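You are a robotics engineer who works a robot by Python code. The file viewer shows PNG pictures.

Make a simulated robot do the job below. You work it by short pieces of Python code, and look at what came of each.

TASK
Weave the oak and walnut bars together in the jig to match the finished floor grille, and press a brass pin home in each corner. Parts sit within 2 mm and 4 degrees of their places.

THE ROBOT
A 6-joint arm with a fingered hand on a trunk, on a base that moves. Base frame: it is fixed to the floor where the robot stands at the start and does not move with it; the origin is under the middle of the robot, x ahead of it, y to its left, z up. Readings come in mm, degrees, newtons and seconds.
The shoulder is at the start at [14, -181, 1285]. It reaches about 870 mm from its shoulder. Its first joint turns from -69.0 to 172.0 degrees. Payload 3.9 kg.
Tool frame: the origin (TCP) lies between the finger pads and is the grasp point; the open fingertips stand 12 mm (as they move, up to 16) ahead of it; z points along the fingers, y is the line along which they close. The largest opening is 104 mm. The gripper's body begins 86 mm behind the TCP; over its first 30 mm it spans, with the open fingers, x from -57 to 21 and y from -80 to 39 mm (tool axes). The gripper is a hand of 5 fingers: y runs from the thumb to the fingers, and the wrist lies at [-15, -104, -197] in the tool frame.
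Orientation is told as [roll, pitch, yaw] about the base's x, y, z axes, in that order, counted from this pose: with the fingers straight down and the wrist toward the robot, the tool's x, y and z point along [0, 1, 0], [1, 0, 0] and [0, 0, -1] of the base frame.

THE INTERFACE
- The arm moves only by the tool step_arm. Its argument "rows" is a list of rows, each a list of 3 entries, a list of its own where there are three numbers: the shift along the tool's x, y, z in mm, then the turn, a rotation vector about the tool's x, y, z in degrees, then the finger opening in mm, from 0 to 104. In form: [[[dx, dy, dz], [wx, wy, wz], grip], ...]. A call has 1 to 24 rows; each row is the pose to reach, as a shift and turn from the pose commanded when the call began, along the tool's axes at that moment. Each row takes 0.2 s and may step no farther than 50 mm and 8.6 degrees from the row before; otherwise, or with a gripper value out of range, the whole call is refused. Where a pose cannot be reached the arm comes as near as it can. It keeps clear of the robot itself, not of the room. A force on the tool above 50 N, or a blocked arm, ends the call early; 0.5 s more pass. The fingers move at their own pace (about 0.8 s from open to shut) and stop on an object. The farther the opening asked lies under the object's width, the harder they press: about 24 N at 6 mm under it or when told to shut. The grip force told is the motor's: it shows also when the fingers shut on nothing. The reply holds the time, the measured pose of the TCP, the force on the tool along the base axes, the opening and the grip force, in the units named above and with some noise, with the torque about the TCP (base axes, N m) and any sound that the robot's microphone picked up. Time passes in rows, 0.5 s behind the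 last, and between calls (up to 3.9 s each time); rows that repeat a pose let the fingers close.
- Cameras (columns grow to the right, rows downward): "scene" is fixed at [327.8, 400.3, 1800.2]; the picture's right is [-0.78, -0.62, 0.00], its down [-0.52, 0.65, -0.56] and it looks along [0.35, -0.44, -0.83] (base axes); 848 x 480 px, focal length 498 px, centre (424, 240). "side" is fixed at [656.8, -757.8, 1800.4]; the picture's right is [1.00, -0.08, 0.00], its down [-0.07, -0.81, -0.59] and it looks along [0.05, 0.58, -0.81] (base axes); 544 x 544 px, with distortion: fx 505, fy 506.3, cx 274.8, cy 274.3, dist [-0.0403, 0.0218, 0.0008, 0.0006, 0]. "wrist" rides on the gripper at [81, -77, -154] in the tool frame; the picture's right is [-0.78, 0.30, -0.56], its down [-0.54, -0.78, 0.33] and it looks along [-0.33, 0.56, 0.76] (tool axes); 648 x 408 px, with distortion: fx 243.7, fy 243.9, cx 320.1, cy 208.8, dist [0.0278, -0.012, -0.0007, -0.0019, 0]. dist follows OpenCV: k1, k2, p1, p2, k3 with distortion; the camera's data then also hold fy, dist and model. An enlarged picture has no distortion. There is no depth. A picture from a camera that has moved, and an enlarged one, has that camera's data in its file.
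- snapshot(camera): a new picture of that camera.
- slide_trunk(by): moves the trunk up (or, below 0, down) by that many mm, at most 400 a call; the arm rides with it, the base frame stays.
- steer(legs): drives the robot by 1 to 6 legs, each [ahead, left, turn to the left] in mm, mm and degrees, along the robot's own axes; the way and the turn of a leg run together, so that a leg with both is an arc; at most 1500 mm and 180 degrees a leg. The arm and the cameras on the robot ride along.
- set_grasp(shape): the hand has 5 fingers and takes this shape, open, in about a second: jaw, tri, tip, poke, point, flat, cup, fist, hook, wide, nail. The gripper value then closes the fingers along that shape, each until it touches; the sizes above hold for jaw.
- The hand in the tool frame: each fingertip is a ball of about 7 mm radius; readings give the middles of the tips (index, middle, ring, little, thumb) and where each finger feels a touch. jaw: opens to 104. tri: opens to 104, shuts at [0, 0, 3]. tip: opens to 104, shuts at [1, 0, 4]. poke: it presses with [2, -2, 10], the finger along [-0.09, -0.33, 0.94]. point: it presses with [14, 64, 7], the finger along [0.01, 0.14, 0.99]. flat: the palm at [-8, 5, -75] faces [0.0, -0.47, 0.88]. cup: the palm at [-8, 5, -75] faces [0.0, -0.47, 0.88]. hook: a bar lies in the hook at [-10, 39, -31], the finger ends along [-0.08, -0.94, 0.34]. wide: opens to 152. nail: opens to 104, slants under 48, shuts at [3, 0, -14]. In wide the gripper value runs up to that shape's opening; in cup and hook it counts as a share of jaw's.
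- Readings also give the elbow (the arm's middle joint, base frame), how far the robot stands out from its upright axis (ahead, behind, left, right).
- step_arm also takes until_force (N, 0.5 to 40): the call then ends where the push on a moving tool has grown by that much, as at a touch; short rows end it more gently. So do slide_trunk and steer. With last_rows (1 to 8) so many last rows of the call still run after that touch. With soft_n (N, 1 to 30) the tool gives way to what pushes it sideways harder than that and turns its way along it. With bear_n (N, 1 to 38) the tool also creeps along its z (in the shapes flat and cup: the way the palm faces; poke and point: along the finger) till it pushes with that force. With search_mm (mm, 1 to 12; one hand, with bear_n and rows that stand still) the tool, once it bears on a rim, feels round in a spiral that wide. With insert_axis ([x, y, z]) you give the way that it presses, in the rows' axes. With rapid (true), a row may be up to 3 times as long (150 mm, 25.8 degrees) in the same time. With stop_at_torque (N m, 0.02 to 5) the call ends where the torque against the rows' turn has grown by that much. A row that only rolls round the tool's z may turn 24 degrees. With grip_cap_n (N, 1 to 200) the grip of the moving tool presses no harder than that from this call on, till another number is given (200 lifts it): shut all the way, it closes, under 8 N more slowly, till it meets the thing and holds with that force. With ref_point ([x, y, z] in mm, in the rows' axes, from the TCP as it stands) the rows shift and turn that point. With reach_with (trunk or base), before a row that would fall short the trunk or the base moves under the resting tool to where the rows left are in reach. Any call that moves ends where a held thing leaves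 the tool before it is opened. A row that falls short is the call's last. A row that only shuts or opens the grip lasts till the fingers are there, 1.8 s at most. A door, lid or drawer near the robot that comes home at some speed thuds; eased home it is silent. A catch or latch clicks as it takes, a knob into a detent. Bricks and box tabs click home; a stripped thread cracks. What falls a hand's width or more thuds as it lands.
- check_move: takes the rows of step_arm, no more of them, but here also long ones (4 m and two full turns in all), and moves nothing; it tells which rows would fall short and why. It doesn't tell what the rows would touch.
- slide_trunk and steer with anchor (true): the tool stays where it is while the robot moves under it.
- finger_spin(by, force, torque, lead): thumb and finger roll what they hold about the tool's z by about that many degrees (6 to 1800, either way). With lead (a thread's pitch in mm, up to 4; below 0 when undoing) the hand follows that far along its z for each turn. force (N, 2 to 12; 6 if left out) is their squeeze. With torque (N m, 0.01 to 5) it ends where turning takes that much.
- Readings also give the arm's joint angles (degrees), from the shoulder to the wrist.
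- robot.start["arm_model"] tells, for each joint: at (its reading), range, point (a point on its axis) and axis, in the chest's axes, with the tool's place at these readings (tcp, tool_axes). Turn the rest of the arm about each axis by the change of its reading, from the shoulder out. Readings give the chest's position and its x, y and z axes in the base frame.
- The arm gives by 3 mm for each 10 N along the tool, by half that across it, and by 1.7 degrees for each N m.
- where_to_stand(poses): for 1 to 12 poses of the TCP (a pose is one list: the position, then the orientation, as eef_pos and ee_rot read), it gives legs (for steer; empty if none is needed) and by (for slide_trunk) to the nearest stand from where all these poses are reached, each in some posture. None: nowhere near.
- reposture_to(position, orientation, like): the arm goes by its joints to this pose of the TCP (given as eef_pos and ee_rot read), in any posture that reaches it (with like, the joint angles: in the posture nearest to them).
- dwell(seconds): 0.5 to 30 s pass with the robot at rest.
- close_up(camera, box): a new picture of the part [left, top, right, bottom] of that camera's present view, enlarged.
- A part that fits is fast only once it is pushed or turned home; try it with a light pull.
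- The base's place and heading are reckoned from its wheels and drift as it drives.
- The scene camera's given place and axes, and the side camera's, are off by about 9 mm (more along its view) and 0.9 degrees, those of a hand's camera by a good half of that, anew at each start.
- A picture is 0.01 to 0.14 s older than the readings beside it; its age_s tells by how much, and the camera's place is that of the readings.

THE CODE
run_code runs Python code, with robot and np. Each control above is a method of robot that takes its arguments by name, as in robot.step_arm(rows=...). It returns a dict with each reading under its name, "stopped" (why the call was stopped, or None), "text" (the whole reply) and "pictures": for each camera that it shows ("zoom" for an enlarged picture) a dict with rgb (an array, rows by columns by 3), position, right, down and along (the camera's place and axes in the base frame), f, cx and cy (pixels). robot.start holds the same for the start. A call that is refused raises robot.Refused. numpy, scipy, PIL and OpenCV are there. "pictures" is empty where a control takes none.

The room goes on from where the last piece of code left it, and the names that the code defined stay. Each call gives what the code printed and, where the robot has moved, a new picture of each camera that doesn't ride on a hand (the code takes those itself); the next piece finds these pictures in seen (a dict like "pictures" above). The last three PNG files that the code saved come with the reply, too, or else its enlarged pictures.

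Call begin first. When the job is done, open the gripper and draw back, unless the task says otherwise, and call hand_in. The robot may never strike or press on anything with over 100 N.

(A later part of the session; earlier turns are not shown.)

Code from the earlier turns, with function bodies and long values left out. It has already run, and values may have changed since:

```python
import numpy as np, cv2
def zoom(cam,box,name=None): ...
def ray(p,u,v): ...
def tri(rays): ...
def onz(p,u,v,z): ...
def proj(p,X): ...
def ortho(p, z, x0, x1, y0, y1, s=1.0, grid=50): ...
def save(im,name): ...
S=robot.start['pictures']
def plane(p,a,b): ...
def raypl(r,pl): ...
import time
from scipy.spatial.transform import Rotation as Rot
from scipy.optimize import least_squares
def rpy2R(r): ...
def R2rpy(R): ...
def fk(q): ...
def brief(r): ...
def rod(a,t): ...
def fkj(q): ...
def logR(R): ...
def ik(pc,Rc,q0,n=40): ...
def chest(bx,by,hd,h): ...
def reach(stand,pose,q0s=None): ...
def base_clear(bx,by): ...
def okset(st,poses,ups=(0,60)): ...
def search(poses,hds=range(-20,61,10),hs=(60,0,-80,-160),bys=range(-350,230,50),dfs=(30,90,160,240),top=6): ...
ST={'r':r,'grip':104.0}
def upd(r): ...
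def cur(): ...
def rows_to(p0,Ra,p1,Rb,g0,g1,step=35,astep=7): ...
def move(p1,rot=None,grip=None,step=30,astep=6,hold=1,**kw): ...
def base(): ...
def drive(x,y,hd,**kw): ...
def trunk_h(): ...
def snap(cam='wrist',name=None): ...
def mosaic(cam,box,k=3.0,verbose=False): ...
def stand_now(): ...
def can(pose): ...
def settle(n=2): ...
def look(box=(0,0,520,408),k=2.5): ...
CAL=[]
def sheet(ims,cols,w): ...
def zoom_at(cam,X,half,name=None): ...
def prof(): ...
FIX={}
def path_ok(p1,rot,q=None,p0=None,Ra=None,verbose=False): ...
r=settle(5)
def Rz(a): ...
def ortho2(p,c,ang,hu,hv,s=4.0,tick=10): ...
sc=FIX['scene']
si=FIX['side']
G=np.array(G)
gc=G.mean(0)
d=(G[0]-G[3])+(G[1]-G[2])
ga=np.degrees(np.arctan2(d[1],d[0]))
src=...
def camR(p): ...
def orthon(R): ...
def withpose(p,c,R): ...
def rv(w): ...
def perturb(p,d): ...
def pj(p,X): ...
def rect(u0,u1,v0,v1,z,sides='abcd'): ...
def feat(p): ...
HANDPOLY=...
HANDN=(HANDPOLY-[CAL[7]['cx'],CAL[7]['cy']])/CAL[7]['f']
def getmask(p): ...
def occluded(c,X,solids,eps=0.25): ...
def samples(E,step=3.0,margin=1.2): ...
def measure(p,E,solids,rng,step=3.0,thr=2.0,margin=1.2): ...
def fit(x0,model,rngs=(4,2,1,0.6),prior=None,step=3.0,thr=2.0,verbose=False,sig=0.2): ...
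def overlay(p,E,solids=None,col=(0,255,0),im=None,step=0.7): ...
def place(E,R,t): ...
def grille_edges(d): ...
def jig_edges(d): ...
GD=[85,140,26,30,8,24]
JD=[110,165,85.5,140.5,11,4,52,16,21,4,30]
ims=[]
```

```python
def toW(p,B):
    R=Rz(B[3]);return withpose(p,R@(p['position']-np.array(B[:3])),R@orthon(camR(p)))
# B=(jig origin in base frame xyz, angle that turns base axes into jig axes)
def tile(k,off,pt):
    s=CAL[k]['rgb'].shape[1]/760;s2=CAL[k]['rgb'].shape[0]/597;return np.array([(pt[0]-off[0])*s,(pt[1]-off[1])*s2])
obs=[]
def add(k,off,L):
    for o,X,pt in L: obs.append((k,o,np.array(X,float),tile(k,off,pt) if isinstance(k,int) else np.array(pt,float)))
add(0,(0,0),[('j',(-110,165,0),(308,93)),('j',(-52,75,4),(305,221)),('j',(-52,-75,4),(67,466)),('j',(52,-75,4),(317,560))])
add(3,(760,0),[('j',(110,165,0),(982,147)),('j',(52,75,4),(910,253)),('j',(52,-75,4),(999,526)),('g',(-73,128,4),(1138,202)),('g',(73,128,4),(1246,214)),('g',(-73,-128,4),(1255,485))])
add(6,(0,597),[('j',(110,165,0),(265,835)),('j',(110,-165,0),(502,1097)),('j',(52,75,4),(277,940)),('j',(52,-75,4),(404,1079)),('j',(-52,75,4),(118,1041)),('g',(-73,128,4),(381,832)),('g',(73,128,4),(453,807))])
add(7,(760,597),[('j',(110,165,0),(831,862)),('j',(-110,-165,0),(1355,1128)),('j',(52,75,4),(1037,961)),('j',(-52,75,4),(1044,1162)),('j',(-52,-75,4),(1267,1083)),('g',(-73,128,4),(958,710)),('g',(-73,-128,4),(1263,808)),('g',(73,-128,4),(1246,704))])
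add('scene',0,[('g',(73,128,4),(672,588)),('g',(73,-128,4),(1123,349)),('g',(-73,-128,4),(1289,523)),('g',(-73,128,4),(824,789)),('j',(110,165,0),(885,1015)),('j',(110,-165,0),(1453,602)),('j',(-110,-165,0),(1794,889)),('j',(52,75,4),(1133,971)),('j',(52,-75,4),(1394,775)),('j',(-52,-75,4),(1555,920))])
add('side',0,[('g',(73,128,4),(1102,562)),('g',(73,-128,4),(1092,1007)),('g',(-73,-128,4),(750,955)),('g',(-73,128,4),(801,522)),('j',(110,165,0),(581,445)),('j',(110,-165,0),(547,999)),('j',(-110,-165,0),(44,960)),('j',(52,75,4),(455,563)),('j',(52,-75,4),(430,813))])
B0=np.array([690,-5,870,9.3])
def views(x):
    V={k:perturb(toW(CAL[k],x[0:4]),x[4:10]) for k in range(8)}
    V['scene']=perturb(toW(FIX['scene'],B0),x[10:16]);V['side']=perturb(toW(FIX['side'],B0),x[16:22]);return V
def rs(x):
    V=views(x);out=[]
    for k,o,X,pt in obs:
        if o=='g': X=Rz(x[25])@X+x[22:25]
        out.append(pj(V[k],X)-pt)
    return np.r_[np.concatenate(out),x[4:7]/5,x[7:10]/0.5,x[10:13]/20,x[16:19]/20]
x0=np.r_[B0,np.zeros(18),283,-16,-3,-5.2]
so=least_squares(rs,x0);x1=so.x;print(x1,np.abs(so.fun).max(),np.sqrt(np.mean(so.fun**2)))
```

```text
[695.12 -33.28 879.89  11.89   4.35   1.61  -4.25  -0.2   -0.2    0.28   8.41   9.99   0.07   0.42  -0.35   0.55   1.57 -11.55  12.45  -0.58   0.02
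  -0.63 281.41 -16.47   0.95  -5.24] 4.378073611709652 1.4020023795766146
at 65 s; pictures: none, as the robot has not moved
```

```python
V0=views(x1);keys=list(V0.keys())
FIX['side']['excl']=[[(0,150),(240,400),(400,480),(400,730),(310,840),(190,840),(80,650),(0,450)]]
V0['side']['excl']=FIX['side']['excl']
for k in keys: feat(V0[k]);getmask(V0[k])
def unpack(x):
    gd=list(GD);gd[0]+=x[64];gd[1]+=x[65];gd[2]+=x[66];gd[4]+=x[67];gd[5]+=x[68]
    jd=np.array(JD,float);jd+=x[69:80]
    return gd,jd,Rz(x1[25]+x[63]),x1[22:25]+x[60:63]
def model(x):
    gd,jd,Rg,tg=unpack(x);E=np.vstack([place(grille_edges(gd),Rg,tg),jig_edges(jd)])
    return [(perturb(V0[k],x[6*i:6*i+6]),E,None) for i,k in enumerate(keys)]
t0=time.time()
x2,inf=fit(np.zeros(80),model,rngs=(2.5,1.5,1,0.7),prior=lambda x:x/np.r_[np.tile([3,3,3,.5,.5,.5],10),3,3,3,1,np.ones(16)],verbose=True,step=4)
print(time.time()-t0);print(unpack(x2));print(x2[:60].reshape(10,6));print(inf['sd'][:60].reshape(10,6))
M=model(x2)
save(overlay(*M[7][:2]),'m1');save(overlay(*M[1][:2]),'m2')
```

```text
rng 2.5 n 13090 med 0.161
rng 1.5 n 12964 med 0.128
rng 1 n 12924 med 0.11
rng 0.7 n 12909 med 0.1
1.9504337310791016
([np.float64(84.97659473348209), np.float64(139.9667767886055), np.float64(26.0004724015424), 30, np.float64(8.185412266935801), np.float64(24.113452973633546)], array([109.9 , 164.64,  85.94, 140.86,  10.58,   4.27,  51.96,  14.96,  20.06,   4.13,  30.01]), array([[ 1.  ,  0.09,  0.  ],
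       [-0.09,  1.  ,  0.  ],
       [ 0.  ,  0.  ,  1.  ]]), array([280.69, -16.69,   0.16]))
[[-0.32  0.5   0.25  0.04 -0.13  0.03]
 [-1.86 -0.36  0.5  -0.    0.02  0.02]
 [-1.79  0.27  0.34 -0.1   0.07 -0.06]
 [-1.15 -0.11  0.57 -0.12  0.03 -0.08]
 [ 1.25 -0.87  1.96 -0.05  0.11  0.  ]
 [ 0.41 -0.14  2.57 -0.09 -0.    0.05]
 [-1.36  0.16  2.14 -0.14  0.06 -0.1 ]
 [-1.43 -0.44  1.54 -0.2   0.04  0.05]
 [ 0.36 -2.74  3.72 -0.15 -0.02 -0.05]
 [ 3.47  3.25  3.97  0.18 -0.17  0.15]]
[[0.25 0.24 0.13 0.05 0.05 0.02]
 [0.3  0.22 0.13 0.04 0.06 0.02]
 [0.21 0.24 0.12 0.04 0.04 0.02]
 [0.25 0.3  0.14 0.05 0.05 0.04]
 [0.3  0.23 0.14 0.04 0.06 0.04]
 [0.24 0.17 0.12 0.03 0.04 0.02]
 [0.34 0.27 0.15 0.04 0.05 0.03]
 [0.21 0.15 0.12 0.02 0.03 0.02]
 [0.66 0.73 0.5  0.04 0.03 0.02]
 [0.84 0.69 0.57 0.03 0.04 0.02]]
at 65 s; pictures: m1.png, m2.png
```

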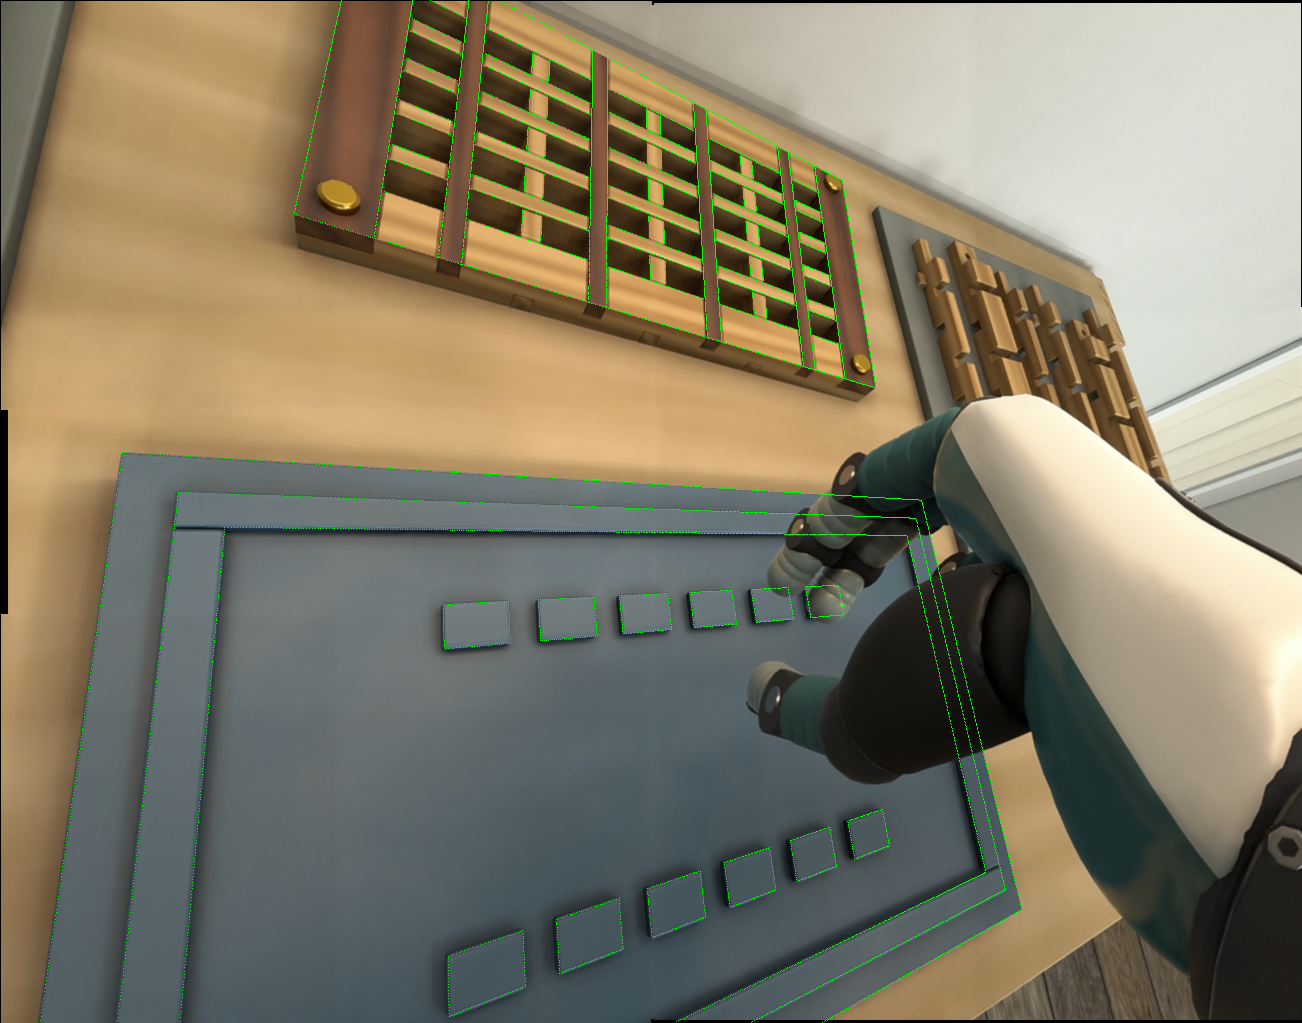

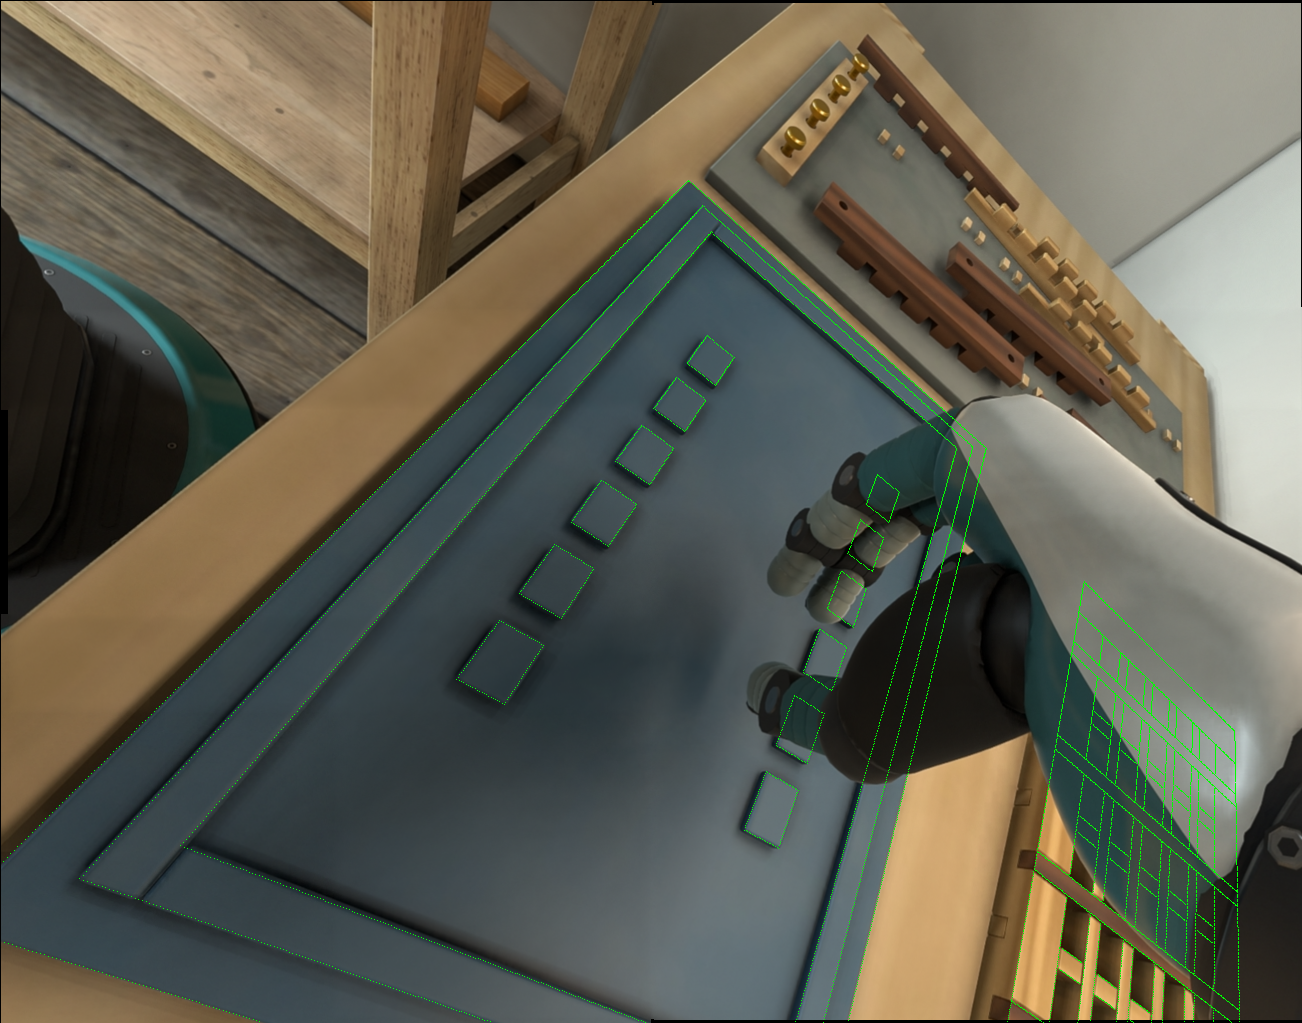

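```python
GDf,JDf,Rg,tg=unpack(x2)
E_ST=np.vstack([place(grille_edges(GDf),Rg,tg),jig_edges(JDf)])
FITV={k:M[i][0] for i,k in enumerate(keys)}
FC={c:(FITV[c]['position'].copy(),camR(FITV[c]).copy()) for c in('scene','side')}
def he_res(x,mode,tilt=False):
    out=[];Rb=Rz(x[3])@(rv([x[10],x[11],0]) if tilt else np.eye(3))
    for k in range(8):
        m=CAL[k]
        if mode=='cam': p0,Ra=m['position'],orthon(camR(m))
        else: p0,Ra=m['tp'],m['tR']
        c=Rb@(p0+Ra@x[4:7]-x[:3]);R=Rb@Ra@rv(x[7:10]) if mode=='cam' else Rb@Ra@RC0@rv(x[7:10])
        out.append(np.r_[c-FITV[k]['position'],np.degrees(logR(R@camR(FITV[k]).T))*5])
    return np.concatenate(out)
RC0=orthon(np.mean([m['tR'].T@camR(m) for m in CAL],0))
for mode in('cam','eef'):
  for tilt in (False,True):
    so=least_squares(he_res,np.r_[x1[:4],np.zeros(8)],args=(mode,tilt));print(mode,tilt,so.x);print(so.fun.reshape(8,6)*[1,1,1,.2,.2,.2])
```

```text
cam False [694.87 -32.77 876.82  11.23   1.88   3.15  -1.01   0.1   -0.45  -0.19   0.     0.  ]
[[-0.42 -0.09 -0.76 -0.02 -0.11 -0.09]
 [ 0.45  0.19 -0.   -0.07  0.02 -0.03]
 [-0.09  0.29  0.26  0.   -0.03 -0.01]
 [ 0.32 -0.96 -0.24  0.04 -0.03 -0.02]
 [-0.09  0.53 -1.23 -0.06  0.08  0.01]
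 [-0.77  0.71  0.41  0.02  0.    0.03]
 [ 0.24  0.05  1.04  0.07 -0.03 -0.01]
 [ 0.36 -0.72  0.53  0.04 -0.1   0.11]]
cam True [694.99 -32.74 876.85  11.23   1.89   3.15  -1.02   0.12  -0.44  -0.18  -0.01   0.03]
[[-0.42 -0.09 -0.75 -0.02 -0.08 -0.09]
 [ 0.45  0.19  0.05 -0.06  0.05 -0.03]
 [-0.09  0.29  0.27  0.01 -0.01 -0.01]
 [ 0.32 -0.96 -0.25  0.04 -0.02 -0.02]
 [-0.12  0.52 -1.26 -0.08  0.08  0.01]
 [-0.78  0.71  0.39  0.    0.01  0.03]
 [ 0.27  0.06  1.06  0.06 -0.03 -0.01]
 [ 0.36 -0.72  0.49  0.   -0.09  0.11]]
eef False [ 693.25  -32.15  878.52   11.26   78.84  -79.26 -156.01    0.09   -0.44   -0.17    0.      0.  ]
[[-0.12 -0.4  -0.29 -0.02 -0.03 -0.04]
 [ 0.09  0.24  0.97 -0.07  0.03  0.02]
 [ 0.41  0.62  1.04 -0.13 -0.11 -0.04]
 [-0.34 -0.52  0.02  0.04  0.04  0.03]
 [-0.39  0.6  -0.72 -0.   -0.09  0.01]
 [-0.49  0.17  0.65  0.06  0.01  0.  ]
 [ 0.23 -0.21 -0.48  0.02 -0.12 -0.09]
 [ 0.6  -0.51 -1.2   0.05 -0.02  0.09]]
eef True [ 693.42  -32.47  878.37   11.22   78.79  -79.32 -155.87    0.1    -0.4    -0.23    0.07    0.05]
[[-0.1  -0.39 -0.32  0.06 -0.03 -0.04]
 [ 0.08  0.27  0.92  0.01  0.04  0.02]
 [ 0.37  0.63  0.85 -0.07 -0.11 -0.05]
 [-0.36 -0.55 -0.08  0.06  0.05  0.03]
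 [-0.39  0.62 -0.66 -0.01 -0.04  0.  ]
 [-0.52  0.18  0.74  0.06  0.06  0.01]
 [ 0.32 -0.26 -0.37  0.02 -0.09 -0.1 ]
 [ 0.61 -0.5  -1.08  0.06  0.07  0.09]]
at 65 s; pictures: none, as the robot has not moved
```

```python
so=least_squares(he_res,np.r_[x1[:4],np.zeros(8)],args=('eef',False))
MOUNT_t=so.x[4:7].copy();MOUNT_R=RC0@rv(so.x[7:10]);BW=so.x[:4].copy()
def fixW(p): return withpose(p,*FC[p['cam']])
scW=fixW(FIX['scene']);siW=fixW(FIX['side'])
def t2(a,b): 
    X,res=tri([ray(scW,*a),ray(siW,*b)]);return X,round(res[0],2)
print('hole wide long',t2((1345,237),(1084,1311)),t2((1695,505),(441,1262)))
print('trayR corner',t2((1194,302),(1133,1147)),t2((1654,679),(328,1084)))
print('grille bottom corner',t2((1326,557),(716,1001)))
save(ortho2(scW,[200,320,9],0,250,140,2.6),'m1');save(ortho2(siW,[180,-370,8],0,180,180,2.8),'m2')
```

```text
hole wide long (array([ 329.6 , -290.16,   -1.06]), np.float64(0.13)) (array([  73.66, -291.47,   -0.64]), np.float64(0.08))
trayR corner (array([ 357.98, -208.02,  -13.24]), np.float64(0.74)) (array([  18.82, -208.07,  -11.99]), np.float64(0.51))
grille bottom corner (array([ 183.58, -147.79,  -19.08]), np.float64(0.42))
at 65 s; pictures: m1.png, m2.png
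```

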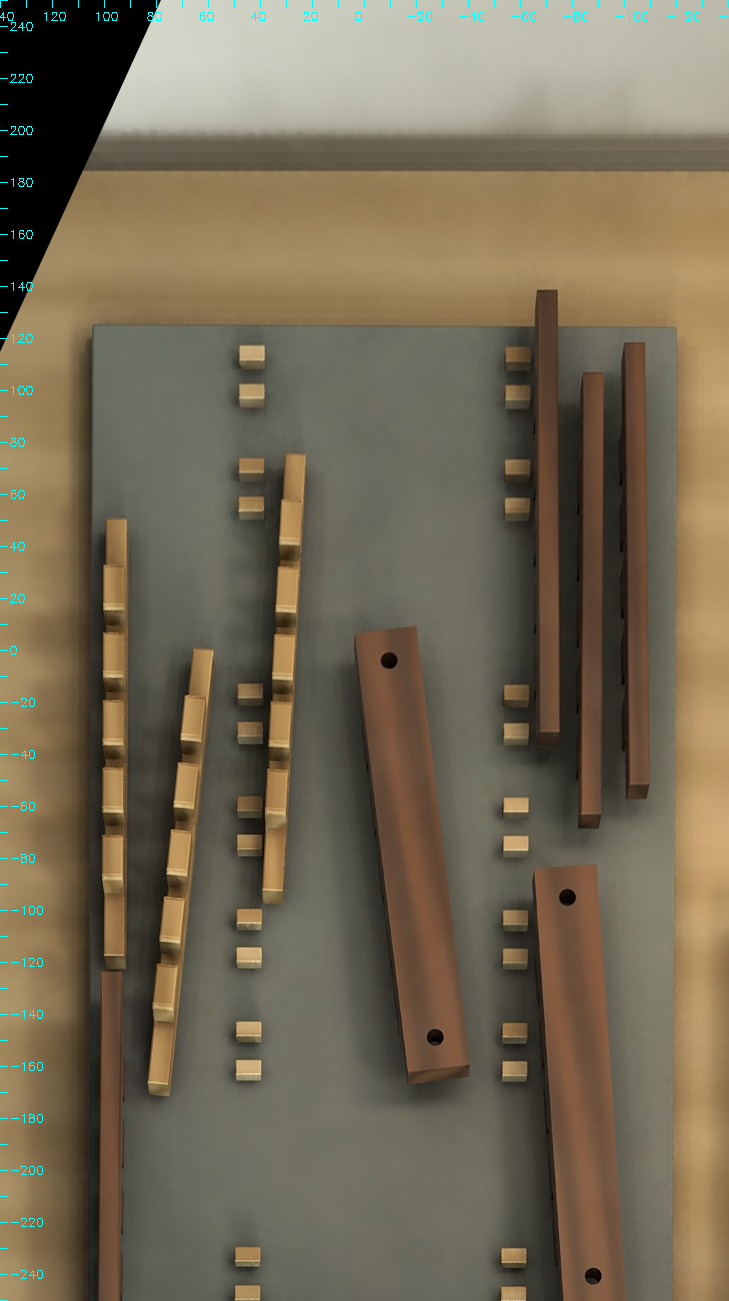

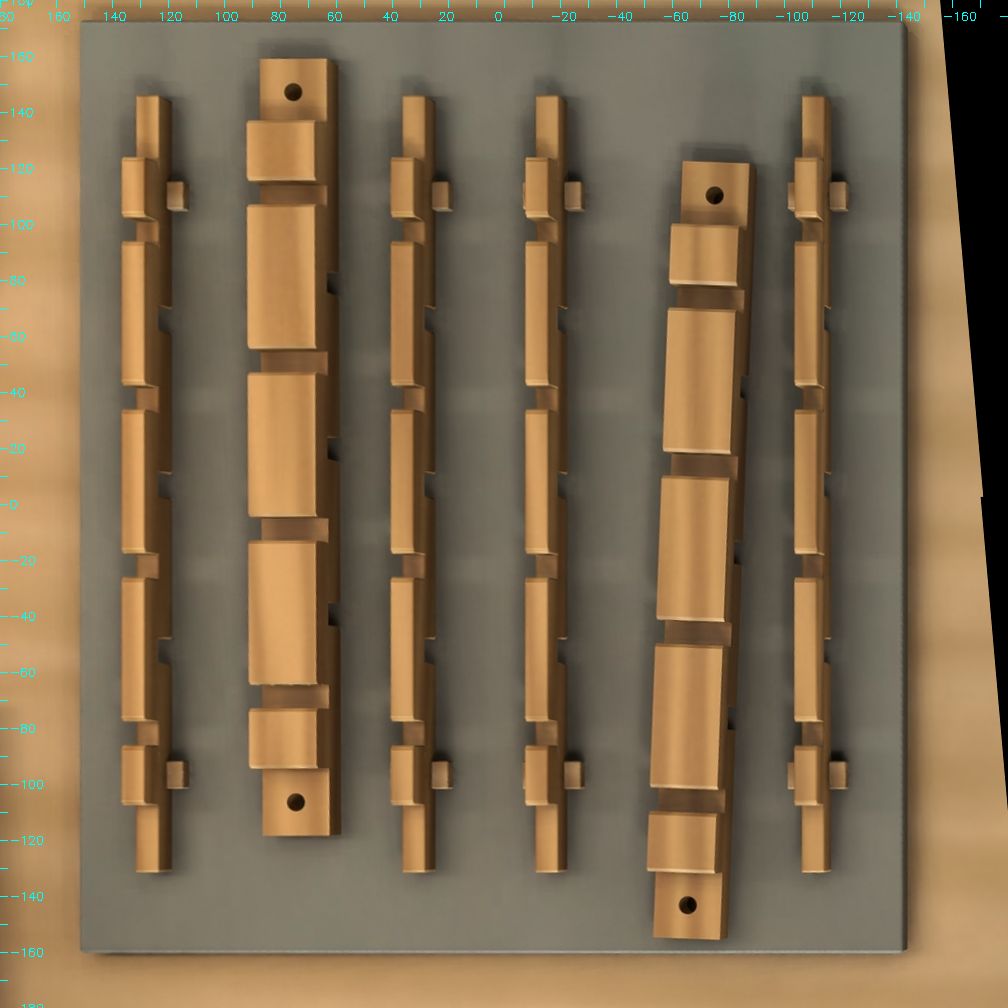

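```python
src=r'''
# bar frame: x along the length, y across, z up, origin in the middle of the underside
DIM=dict(H=20.0,h=10.0,nw=8.6,ch=1.2)
def extrude(prof,w):
    E=[];n=len(prof)
    for i in range(n):
        a,b=prof[i],prof[(i+1)%n]
        for s in(-1,1): E.append([[a[0],s*w/2,a[1]],[b[0],s*w/2,b[1]]])
        if len(a)==2: E.append([[a[0],-w/2,a[1]],[a[0],w/2,a[1]]])
    return E
def circ(x,y,z,r,n=8):
    t=np.linspace(0,2*np.pi,n+1);k=2/(1+np.cos(np.pi/n));P=np.stack([x+k*r*np.cos(t),y+k*r*np.sin(t),np.full(n+1,z)],1)
    return [[P[i],P[i+1]] for i in range(n)]
def bar_model(kind,D=None):
    D=D or DIM;H,h,nw,ch=D['H'],D['h'],D['nw'],D['ch'];g=(nw-8)/2
    w=24 if kind in('LW','WW') else 8;B=[]
    def teeth(segs,z0,z1):
        P=[];s=np.sign(z1-z0)
        for a,b in segs: P+=[(a,z0),(a,z1-s*ch,0),(a+ch,z1,0),(b-ch,z1,0),(b,z1-s*ch,0),(b,z0)]
        return P
    def box(a,b,z0,z1): B.append([[a,-w/2,min(z0,z1)],[b,w/2,max(z0,z1)]])
    if kind in('SO','WN','WW'):
        segs=[(j*26-13+nw/2,j*26+13-nw/2) for j in range(-2,3)]
        z0,z1,zm=(0,H,h) if kind=='SO' else (H,0,H-h)
        prof=[(-85,z0),(-85,zm)]+teeth(segs,zm,z1)+[(85,zm),(85,z0)]
        box(-85,85,z0,zm)
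        for a,b in segs: box(a,b,z0,z1-np.sign(z1-z0)*ch*0.7);box(a+ch,b-ch,z0,z1)
        E=extrude(prof,w)
    else:
        c=[-120+g-nw/2+4-2*g+g,-90,-30,30,90,0];c[0]=-(116-g)-nw/2;c[5]=-c[0]
        segs=[(c[i]+nw/2,c[i+1]-nw/2) for i in range(5)]
        prof=[(-140,0),(-140,h)]+teeth(segs,h,H)+[(140,h),(140,0)]
        for v in(60,0,-60): prof+=[(v+nw/2+ch,0,0),(v+nw/2,ch,0),(v+nw/2,h),(v-nw/2,h),(v-nw/2,ch,0),(v-nw/2-ch,0,0)]
        for a,b in segs: box(a,b,h,H-ch*0.7);box(a+ch,b-ch,h,H)
        for a,b in[(-140,-60-nw/2),(-60+nw/2,-nw/2),(nw/2,60-nw/2),(60+nw/2,140)]:
            box(a,b,0,h)
            for a2,b2 in segs:
                if min(b,b2)>max(a,a2): box(max(a,a2),min(b,b2),0,H-ch)
        E=extrude(prof,w)
    if kind=='WW': E+=circ(73,0,H,3.2)+circ(-73,0,H,3.2)
    if kind=='LW': E+=circ(128,0,h,3.2)+circ(-128,0,h,3.2)
    return np.array(E,float),np.array(B,float)
def poseR(q):
    # q=(x,y,z,yaw,pitch,roll)
    return Rz(q[3])@rod([0,1.,0],np.radians(q[4]))@rod([1.,0,0],np.radians(q[5]))
def R2q(R,t):
    a=Rot.from_matrix(R).as_euler('ZYX',degrees=True);return np.r_[t,a]
'''
exec(src);open('lib2.py','w').write(src)
BARS={'O1':['SO',[165,414,-12,0,0,0]],'O2':['SO',[116,388.5,-12,-5.7,0,0]],'O3':['SO',[191,349,-12,-3,0,0]],
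'WA':['WN',[253,249.5,-12,0,0,0]],'WB':['WN',[222,232.5,-12,-0.5,0,0]],'WC':['WN',[233,215.5,-12,0.5,0,0]],'WD':['WN',[-8,415.5,-12,0,0,0]],
'E1':['WW',[124,301,-12,7,0,0]],'E2':['WW',[32,236.5,-12,3.9,0,0]],
'N1':['LN',[188,-237,-12,0,0,0]],'N2':['LN',[188,-333.5,-12,0,0,0]],'N3':['LN',[188,-381.5,-12,0,0,0]],'N4':['LN',[188,-477.5,-12,0,0,0]],
'L1':['LW',[201.5,-290.8,-12,0.3,0,0]],'L2':['LW',[164,-436,-12,-2.1,0,0]]}
for k in BARS: BARS[k][1]=np.array(BARS[k][1],float)
MOD={k:bar_model(k) for k in('SO','WN','WW','LN','LW')}
def solids(skip=(),mod=None):
    mod=mod or MOD
    return [(poseR(q),q[:3],mod[k][1]) for n,(k,q) in BARS.items() if n not in skip]
def bar_edges(n,q=None,mod=None):
    mod=mod or MOD;k,q0=BARS[n];q=q0 if q is None else q;return place(mod[k][0],poseR(q),q[:3])
def fit_flat(n,vs,rngs=(2,1,0.6),**kw):
    k,q0=BARS[n]
    near=[m for m in BARS if m==n or np.linalg.norm(BARS[m][1][:2]-q0[:2])>220];so=solids(near)
    def model(x):
        q=q0.copy();q[[0,1,3]]+=x[:3];q[2]+=x[3];E=bar_edges(n,q);s=so+[(poseR(q),q[:3],MOD[k][1])]
        return [(v,E,s) for v in vs]
    x,inf=fit(np.zeros(4),model,rngs,prior=lambda x:x/[5,5,3,kw.get('sz',1)],step=2,margin=1.0) if False else fit(np.zeros(4),model,rngs,prior=lambda x:x/[5,5,3,kw.get('sz',1)],step=2)
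    q=q0.copy();q[[0,1,3]]+=x[:3];q[2]+=x[3];return q,inf
CW=[FITV[k] for k in range(8)]
for n in BARS:
    q,inf=fit_flat(n,[scW,siW]);BARS[n][1]=q;print(n,q,inf['n'],round(inf['med'],2))
def show(v,names=None,st=False,box=None,step=0.7):
    so=solids();im=v['rgb'].copy()
    for n in (names or BARS): im=overlay(v,bar_edges(n),so,im=im,step=step)
    if st: im=overlay(v,E_ST,so,im=im,col=(255,0,255),step=step)
    return im if box is None else im[box[1]:box[3],box[0]:box[2]]
save(show(siW,box=(150,60,1100,460),step=1.2),'m1');save(show(siW,box=(250,1100,1200,1860),step=1.2),'m2');save(show(CW[6],box=(0,0,800,450),step=1.2),'m3')
```

```text
O1 [164.11 415.76 -12.48  -0.02   0.     0.  ] 389 0.4
O2 [117.13 390.25 -12.94  -5.53   0.     0.  ] 366 0.4
O3 [189.25 349.67 -12.28  -2.92   0.     0.  ] 421 0.38
WA [253.64 249.25 -10.94   0.2    0.     0.  ] 523 0.12
WB [222.   232.37 -10.87  -0.3    0.     0.  ] 527 0.16
WC [233.54 215.08 -10.68   0.6    0.     0.  ] 631 0.13
WD [ -8.03 417.52 -10.74  -0.17   0.     0.  ] 449 0.3
E1 [123.63 301.67 -10.98   6.96   0.     0.  ] 670 0.06
E2 [ 32.16 236.97 -10.96   3.88   0.     0.  ] 649 0.07
N1 [ 188.34 -237.93  -10.79   -0.      0.      0.  ] 1035 0.12
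N2 [ 188.26 -333.85  -10.77   -0.01    0.      0.  ] 1033 0.12
N3 [ 188.25 -381.84  -10.79   -0.02    0.      0.  ] 1009 0.14
N4 [ 188.18 -477.75  -10.8    -0.03    0.      0.  ] 884 0.14
L1 [ 201.49 -290.98  -10.64    0.22    0.      0.  ] 1162 0.12
L2 [ 164.29 -437.51  -10.69   -2.17    0.      0.  ] 1096 0.13
at 65 s; pictures: m1.png, m2.png, m3.png
```

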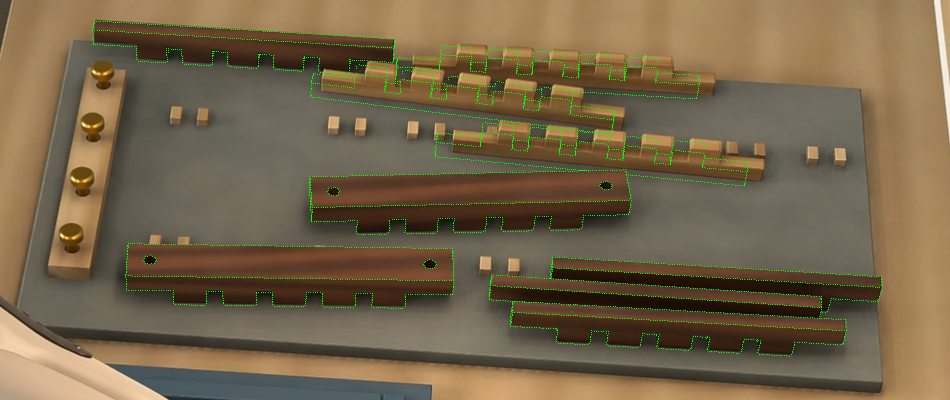

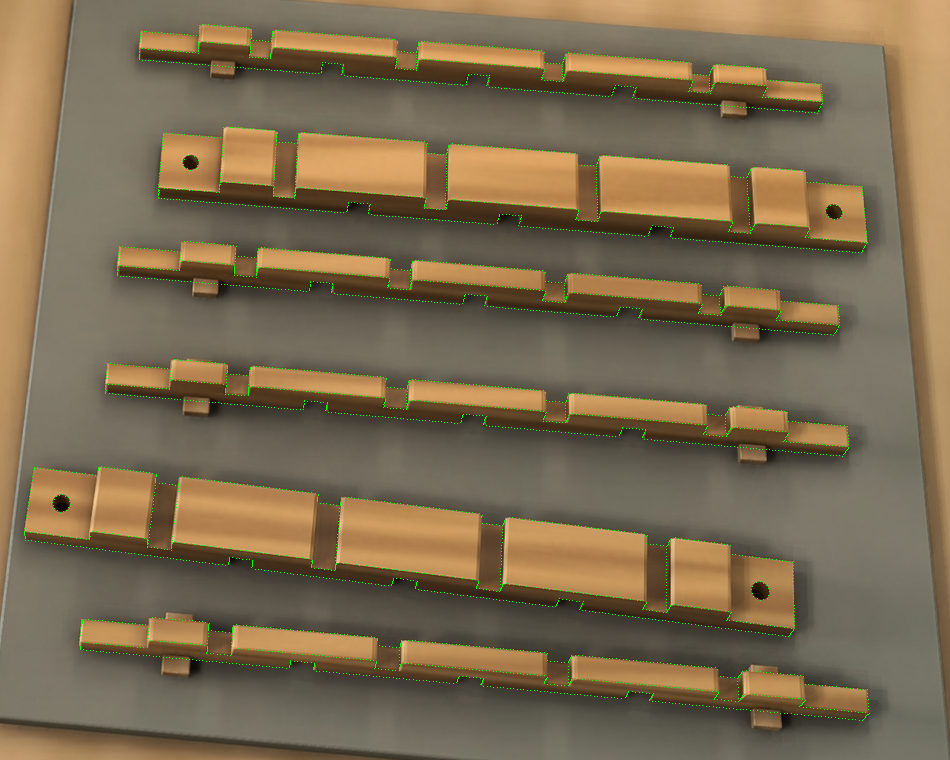

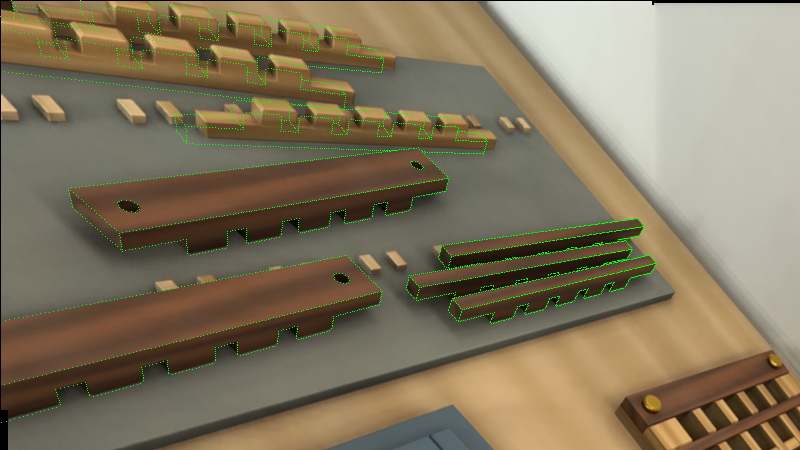

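```python
for n,d in(('O1',(8,1.5)),('O2',(6,1.5)),('O3',(9,1.2))):
    BARS[n][1][:2]+=d;BARS[n][1][2]=-10.85
    q,inf=fit_flat(n,[scW,siW],rngs=(3,2,1,0.6),sz=0.3);BARS[n][1]=q;print(n,q,inf['n'],round(inf['med'],2))
names=list(BARS)
def model(x):
    D=dict(H=20+x[0],h=10+x[1],nw=8.6+x[2],ch=1.2+x[3]);mod={k:bar_model(k,D) for k in MOD}
    E=np.vstack([bar_edges(n,BARS[n][1]+[0,0,x[4],0,0,0],mod) for n in names]);so=solids()
    return [(v,E,so) for v in [scW,siW]]
x,inf=fit(np.zeros(5),model,(0.8,0.6),step=2);print(x,inf['sd'],inf['med'])
save(show(siW,box=(150,60,1100,460),step=1.2),'m1')
save(cv2.resize(ortho2(siW,[188,-477.7-4,0],0,70,15,8,0).transpose(1,0,2).copy(),None,fx=1,fy=1),'m2')
zoom('side',[330,395,420,485],'zz')
```

```text
O1 [173.02 416.68 -10.76  -0.27   0.     0.  ] 665 0.16
O2 [122.57 391.3  -10.84  -6.01   0.     0.  ] 673 0.19
O3 [198.13 351.08 -10.87  -3.01   0.     0.  ] 688 0.23
[-0.97 -0.81  0.08 -0.51  0.85] [ 0.04  0.04  0.04 99.99  0.03] 0.08131069569060544
at 65 s; pictures: m1.png, m2.png, zz.png
```

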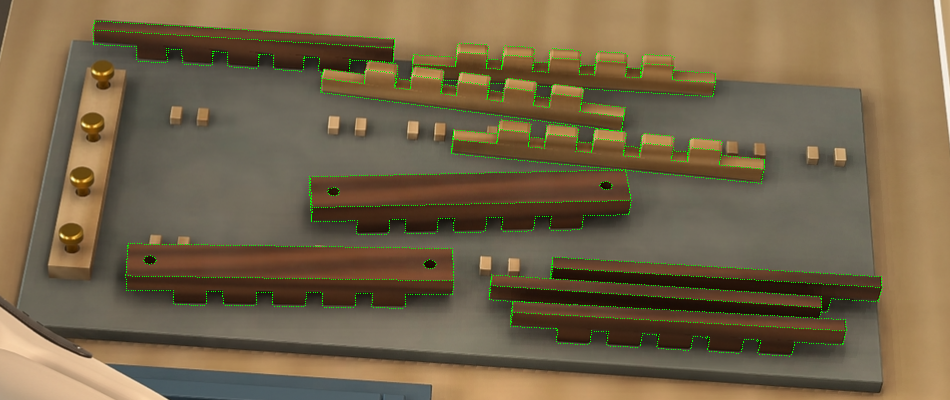

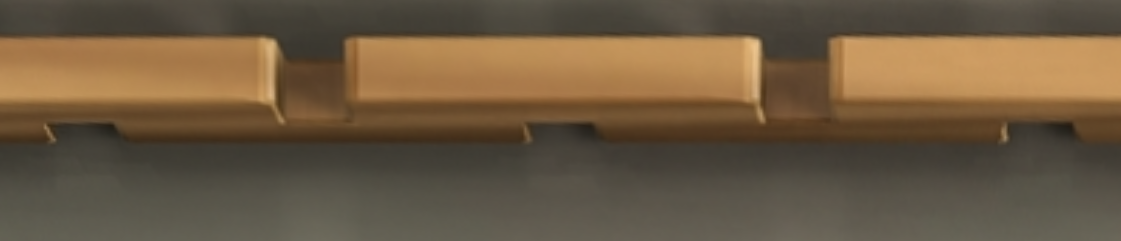

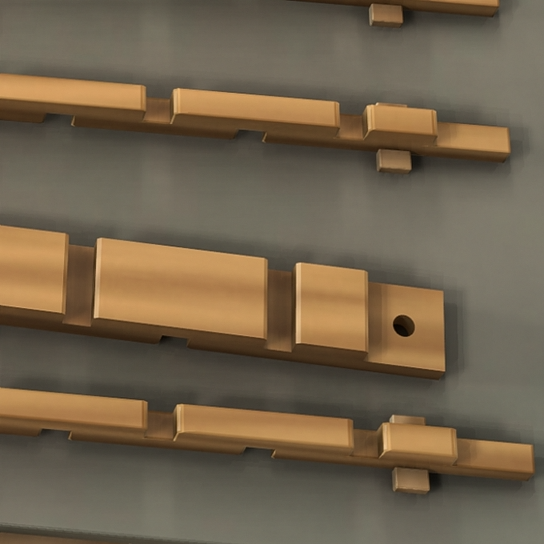

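```python
src=r'''
ZW=878.5
def W2B(X): return Rz(-BW[3])@np.array(X,float)+BW[:3]
def B2W(X): return Rz(BW[3])@(np.array(X,float)-BW[:3])
def curW():
    p,R=cur();return B2W(p),Rz(BW[3])@R
def baseW():
    b=base();X=B2W([b[0],b[1],0]);return np.array([X[0],X[1],b[2]+BW[3]])
def asR(rot): return None if rot is None else (rpy2R(rot) if np.size(rot)==3 else rot)
def moveW(X,rot=None,force=False,**kw):
    R=asR(rot);Rb=None if R is None else Rz(-BW[3])@R
    e,s,ez,q=path_ok(W2B(X),Rb)
    if (e>1 or s<10 or ez<950) and not force: raise RuntimeError('path bad %s %s %s %s'%(e,s,ez,q))
    return move(W2B(X),Rb,**kw)
def driveW(u,v,hd,**kw):
    X=W2B([u,v,0]);return drive(X[0],X[1],hd-BW[3],**kw)
def okW(st,poses,ups=(0,70),show=False):
    P=[[p[0],p[1],p[2]+ZW]+list(p[3:]) for p in poses]
    if show:
        for p in P:
            for u in ups:
                pp=list(p);pp[2]+=u;q,e,PP,s=reach(st,pp);print(np.round(pp),q.round(0),round(e,1),round(s),PP[2].round(0))
    return okset(st,P,ups)
def searchW(poses,us=(-475,),vs=range(-100,126,25),hds=range(0,91,5),hs=(60,0,-60,-120),top=6,ups=(0,70)):
    out=[(round(float(okW((u,v,hd,h),poses,ups)),1),u,v,hd,h) for u in us for v in vs for hd in hds for h in hs]
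    out.sort(reverse=True);return out[:top]
'''
exec(src);open('lib3.py','w').write(src)
print(baseW(),curW()[0])
oak=[[173,417,5,0,0,90],[122,391,5,0,0,84],[198,351,5,0,0,87]]
wal=[[253,249,5,0,0,90],[233,215,5,0,0,90],[124,302,5,0,0,97],[32,237,5,0,0,94]]
t0=time.time()
print(searchW(oak,vs=(25,75,125),hds=range(30,91,5)));print(searchW(wal,vs=(-25,25,75,125),hds=range(30,91,5)));print(searchW([[-8,417,5,0,0,90]],vs=(25,75,125),hds=range(30,91,5)))
print(searchW([[0,-128,15,0,0,90],[0,128,15,0,0,90]],us=(-475,-520,-560,-600),vs=(25,75,125),hds=range(10,61,5),hs=(60,0),top=15),time.time()-t0)
```

```text
[-599.4   -33.21   35.16] [  12.22 -281.89  300.18]
[(27.6, -475, 125, 65, 0), (27.4, -475, 75, 70, 0), (26.9, -475, 125, 65, 60), (25.9, -475, 125, 70, 60), (25.0, -475, 25, 75, 0), (24.9, -475, 75, 65, 0)]
[(16.3, -475, -25, 65, -60), (14.5, -475, 25, 60, -60), (11.6, -475, 75, 55, -60), (9.8, -475, 125, 50, 0), (9.4, -475, 75, 55, 0), (8.8, -475, 125, 45, -60)]
[(33.1, -475, 25, 80, 60), (31.7, -475, 75, 75, 60), (29.6, -475, 125, 70, 60), (29.3, -475, 25, 75, 60), (28.7, -475, 25, 65, 60), (28.2, -475, 25, 85, 60)]
[(23.4, -600, 25, 35, 60), (22.0, -600, 25, 30, 60), (21.6, -600, 25, 25, 60), (21.5, -600, 125, 30, 60), (20.9, -600, 75, 30, 60), (20.0, -600, 75, 35, 60), (19.6, -600, 75, 25, 60), (19.2, -560, 75, 30, 60), (19.0, -560, 25, 30, 60), (18.6, -600, 125, 25, 60), (18.1, -560, 25, 20, 60), (18.0, -560, 25, 25, 60), (17.9, -560, 125, 30, 60), (17.0, -560, 125, 25, 60), (16.9, -600, 75, 20, 60)] 8.33974575996399
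at 65 s; pictures: none, as the robot has not moved
```

```python
print(reach((98.9,52.3,23.9,24),[780,-150,1060,0,0,20])[0])
q=reach((98.9,52.3,23.9,24),[780,-150,1060,0,0,20])[0]
r=upd(robot.reposture_to(position=[780,-150,1060],orientation=[0,0,20],like=[float(a) for a in q]));brief(r)
r=moveW([0,0,60],[0,0,90],grip=14);brief(r);print(curW())
for hd in (15,20,25,30,35): print(hd,okW((-480,100,hd,30),[[0,-60,15,0,0,90],[0,60,15,0,0,90]]),okW((-520,75,hd,30),[[0,-60,15,0,0,90],[0,60,15,0,0,90]]))
```

```text
[ 30.87  41.19   0.    92.59  38.92 -85.4    5.1 ]
{'stopped': None, 'eef_pos': [780.1, -147.9, 1059.6], 'ee_rot': [-0.1, -0.2, 19.9], 'force': [-0.2, 0.4, 0.7], 'moment': [0.02, -0.03, -0.02], 'grip_width': 18.6, 'finger_force': 0.0, 'joint angles': [31.8, 39.6, 0.0, 93.3, 37.0, -87.0, 5.2]}
{'stopped': None, 'eef_pos': [691.1, -34.3, 938.0], 'ee_rot': [0.3, -0.1, 78.9], 'force': [0.2, 0.3, -0.3], 'moment': [0.0, -0.01, 0.01], 'grip_width': 14.0, 'finger_force': 0.0, 'joint angles': [25.5, 29.1, 0.0, 90.6, 58.8, -92.1, -47.5]}
(array([-1.69, -2.53, 59.48]), array([[-1.  , -0.  , -0.01],
       [-0.  ,  1.  ,  0.  ],
       [ 0.01,  0.  , -1.  ]]))
15 4.2412533119106826 5.77451540808579
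20 10.136102956551255 8.951956228920352
25 16.387885791895233 14.351596933480494
30 -1 17.5792090898215
35 -1 -1
at 71 s; pictures: scene, side
```

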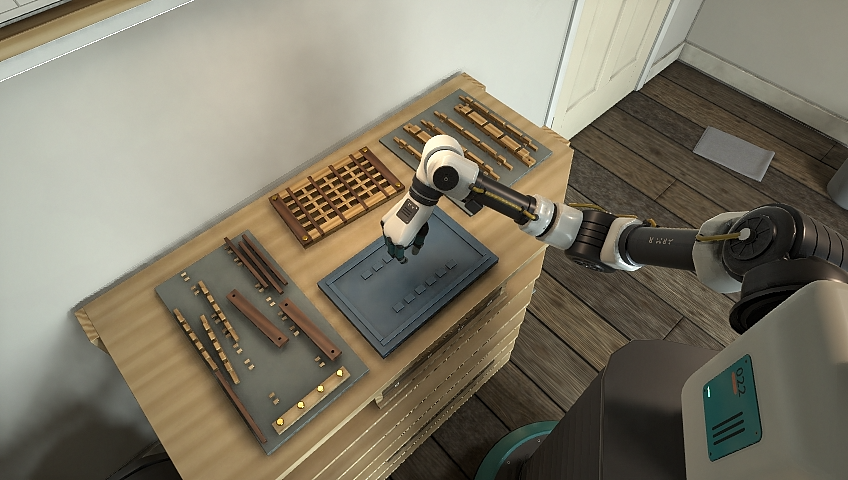

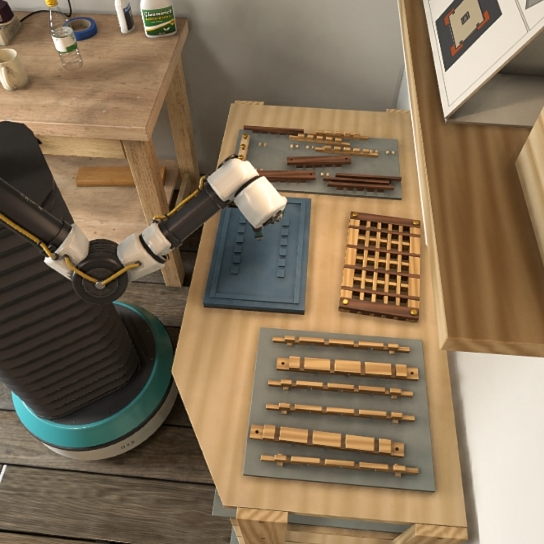

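```python
for pt in[(223,100),(1011,149),(1032,443),(328,1084),(1133,1147),(1203,1903),(241,1817)]: print(onz(siW,*pt,-10.8))
print(onz(siW,0,1600,-19),onz(siW,175,5,-19),onz(siW,3,765,-19))
```

```text
[-107.03  428.65  -10.8 ]
[341.88 426.1  -10.8 ]
[340.05 196.4  -10.8 ]
[  19.35 -208.47  -10.8 ]
[ 357.98 -208.91  -10.8 ]
[ 357.71 -507.17  -10.8 ]
[  19.13 -507.76  -10.8 ]
[ -81.66 -435.89  -19.  ] [-148.62  523.61  -19.  ] [-150.31  -47.51  -19.  ]
at 71 s; pictures: none, as the robot has not moved
```

```python
def trect(c): return place(np.array(rect(-c[4],c[4],-c[5],c[5],0)),Rz(c[3]),np.array(c[:3]))
TL=np.array([117,312.5,-10.8,-0.4,224.5,115]);TRr=np.array([188.5,-358,-10.8,0,169.5,149.5])
so_=solids()
def model(x):
    E=np.vstack([trect(TL+x[:6]),trect(TRr+x[6:])]);return [(v,E,so_) for v in [scW,siW]+CW]
x,inf=fit(np.zeros(12),model,(2,1,0.6),prior=lambda x:x/2);TL=TL+x[:6];TRr=TRr+x[6:];print(TL,TRr,inf['med'])
E_TR=np.vstack([trect(TL),trect(TRr)])
src=r'''
HELD=[None]
def predW(m):
    R=Rz(BW[3])@m['tR'];p=B2W(m['tp']);return withpose(m,p+R@MOUNT_t,R@MOUNT_R)
def toolpose(v):
    R=orthon(camR(v))@MOUNT_R.T;return v['position']-R@MOUNT_t,R
def land_edges(skip=()):
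    return np.vstack([E_ST,E_TR]+[bar_edges(n) for n in BARS if n not in skip])
def coarse(v,E,so,du=30,da=3.5):
    ii,tt=samples(E,6,2);X=E[ii,0]+(E[ii,1]-E[ii,0])*tt[:,None];D=E[ii,1]-E[ii,0];D/=np.linalg.norm(D,axis=1)[:,None]
    z=(X-v['position'])@v['along'];uv=pj(v,X);H,W=v['rgb'].shape[:2]
    ok=(z>50)&(z<520)&(uv[:,0]>-100)&(uv[:,0]<W+100)&(uv[:,1]>-100)&(uv[:,1]<H+100);ok[ok]=~occluded(v['position'],X[ok],so)
    X,D=X[ok],D[ok]
    if len(X)>900: k=np.random.RandomState(0).choice(len(X),900,replace=False);X,D=X[k],D[k]
    T=pj(v,X+D)-pj(v,X);ob=np.round((np.arctan2(T[:,1],T[:,0])+np.pi/2)%np.pi/(np.pi/12)).astype(int)%12
    F=cv2.GaussianBlur(feat(v),(0,0),1.0);gx=cv2.Sobel(F,cv2.CV_32F,1,0)/8;gy=cv2.Sobel(F,cv2.CV_32F,0,1)/8;M=getmask(v)
    G=[]
    for k in range(12):
        a=k*np.pi/12;g=np.linalg.norm(gx*np.cos(a)+gy*np.sin(a),axis=2)-1.5*np.linalg.norm(-gx*np.sin(a)+gy*np.cos(a),axis=2)
        g=np.clip(g,0,3).astype(np.float32)*M;g=cv2.GaussianBlur(cv2.dilate(g,np.ones((3,3))),(0,0),2.0);g-=cv2.GaussianBlur(g,(0,0),14)*0.9;g*=M;g[[0,-1]]=0;g[:,[0,-1]]=0;G.append(g)
    G=np.array(G);c=v['position']*[1,1,0];best=[]
    def scan(As,Us,Vs):
        out=[];UU,VV=np.meshgrid(Us,Vs);S_=np.stack([UU.ravel(),VV.ravel(),0*UU.ravel()],1)
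        for a in As:
            Xa=(X-c)@Rz(a).T+c;uv=pj(v,Xa[None]+S_[:,None]);sc=G[ob[None],uv[...,1].clip(0,H-1).astype(int),uv[...,0].clip(0,W-1).astype(int)].sum(1)
            for j in np.argsort(-sc)[:40]: out.append((sc[j],a,S_[j,0],S_[j,1]))
        out.sort(reverse=True);return out
    o=scan(np.arange(-da,da+.01,0.5),np.arange(-du,du+.1,2.0),np.arange(-du,du+.1,2.0));b=o[0]
    sec=next((k for k in o if np.hypot(k[2]-b[2],k[3]-b[3])>12),(0,))
    b=scan(b[1]+np.arange(-.5,.51,.25),b[2]+np.arange(-2,2.1,.5),b[3]+np.arange(-2,2.1,.5))[0]
    print('coarse',np.round(b,1),'second',np.round(sec,1))
    Ri=Rz(-b[1]);return withpose(v,Ri@(v['position']-c-[b[2],b[3],0])+c,Ri@camR(v))
def wpert(v,x):
    return withpose(v,v['position']+x[:3],rv(x[3:6])@camR(v))
def setBW(m,v):
    p,R=toolpose(v);w=np.degrees(logR(R@(Rz(BW[3])@m['tR']).T));BW[3]+=w[2];BW[:3]=m['tp']-Rz(-BW[3])@p;return w
def locate(big=False,skip=(),k=2.5,box=(0,0,520,408),m=None,extra=[],du=30):
    m=m or look(box,k);v=predW(m);feat(v);getmask(v);sk=tuple(skip)+(HELD[0],);E=land_edges(sk);so=solids(sk)+extra
    if HELD[0]:
        p,R=toolpose(v);Rb,tb=R@INH['R'],p+R@INH['t'];hs=[(Rb,tb,MOD[BARS[HELD[0]][0]][1]+np.array([[-2,-2,-2],[2,2,2]]))]
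    else: hs=[]
    if big: v=coarse(v,E,so+hs,du)
    if HELD[0]:
        p,R=toolpose(v);hs=[(R@INH['R'],p+R@INH['t'],hs[0][2])]
    x,inf=fit(np.zeros(6),lambda x:[(wpert(v,x),E,so+hs)],(2.5,1.5,0.8,0.6),prior=lambda x:x/[3,3,2,.1,.1,.5],step=3.5)
    v=wpert(v,x);p0=B2W(m['tp']);w=setBW(m,v);p,R=toolpose(v)
    print('tool',p,R2rpy(R),'shift',p-p0,'n',inf['n'],'med %.2f'%inf['med'],'tilt',w[:2]);ST['v']=v;return v
def shot(cam,X,half=None,k=5.5,pad=0):
    """fixed camera mosaic round the world points X"""
    X=np.atleast_2d(X);p=withpose(S[cam],*FC[cam]);uv=proj(p,X);lo=uv.min(0)-8-pad;hi=uv.max(0)+8+pad
    return fixW(mosaic(cam,[lo[0],lo[1],hi[0],hi[1]],k))
def draw_tips(v,p,R,tips,im=None,which=(0,4)):
    im=v['rgb'].copy() if im is None else im
    for i in which:
        X=p+R@np.array(tips[i]);uv=pj(v,X);r_=(7.7 if i==4 else 7)*v['f']/((X-v['position'])@v['along'])
        cv2.circle(im,(int(uv[0]*8),int(uv[1]*8)),int(r_*8),(255,0,0),1,cv2.LINE_AA,3)
    return im
def crop(im,v,X,hw,hh=None,s=1):
    u,w=pj(v,np.array(X,float));hh=hh or hw;o=cv2.getRectSubPix(im,(2*hw,2*hh),(float(u),float(w)));return cv2.resize(o,None,fx=s,fy=s,interpolation=cv2.INTER_CUBIC) if s!=1 else o
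'''
exec(src);open('lib4.py','w').write(src)
r=moveW([0,0,40],[0,0,90],grip=14)
v=locate(big=True);p,R=toolpose(v)
tips=np.mean([upd(robot.dwell(seconds=0.5))['fingertips'] for i in range(4)],0);print(tips)
vz=withpose(mosaic('wrist',[270,205,370,300],5),v['position'],camR(v));vs=shot('scene',p);vi=shot('side',p)
save(np.hstack([crop(draw_tips(a,p,R,tips),a,p,h,h,int(480/h/2)) for a,h in((vz,240),(vs,80),(vi,80))]),'m1')
```

```text
[116.19 312.67 -10.42  -0.29 224.92 114.95] [ 188.24 -357.9   -10.32   -0.01  169.94  149.84] 0.08580104235175884
coarse [517.4   0.    1.5   0. ] second [271.9   1.5  14.   -2. ]
tool [-0.15  0.43 41.68] [ 0.14  0.32 89.69] shift [-1.31  0.35  0.01] n 1932 med 0.20 tilt [-0.02  0.04]
[[  1.   13.6   3.9]
 [ -7.7  -4.5 -47.1]
 [-24.7  -7.2 -54.9]
 [-37.6  -8.  -62.4]
 [  0.2 -15.    2.3]]
at 74 s; pictures: scene, side, m1.png
```

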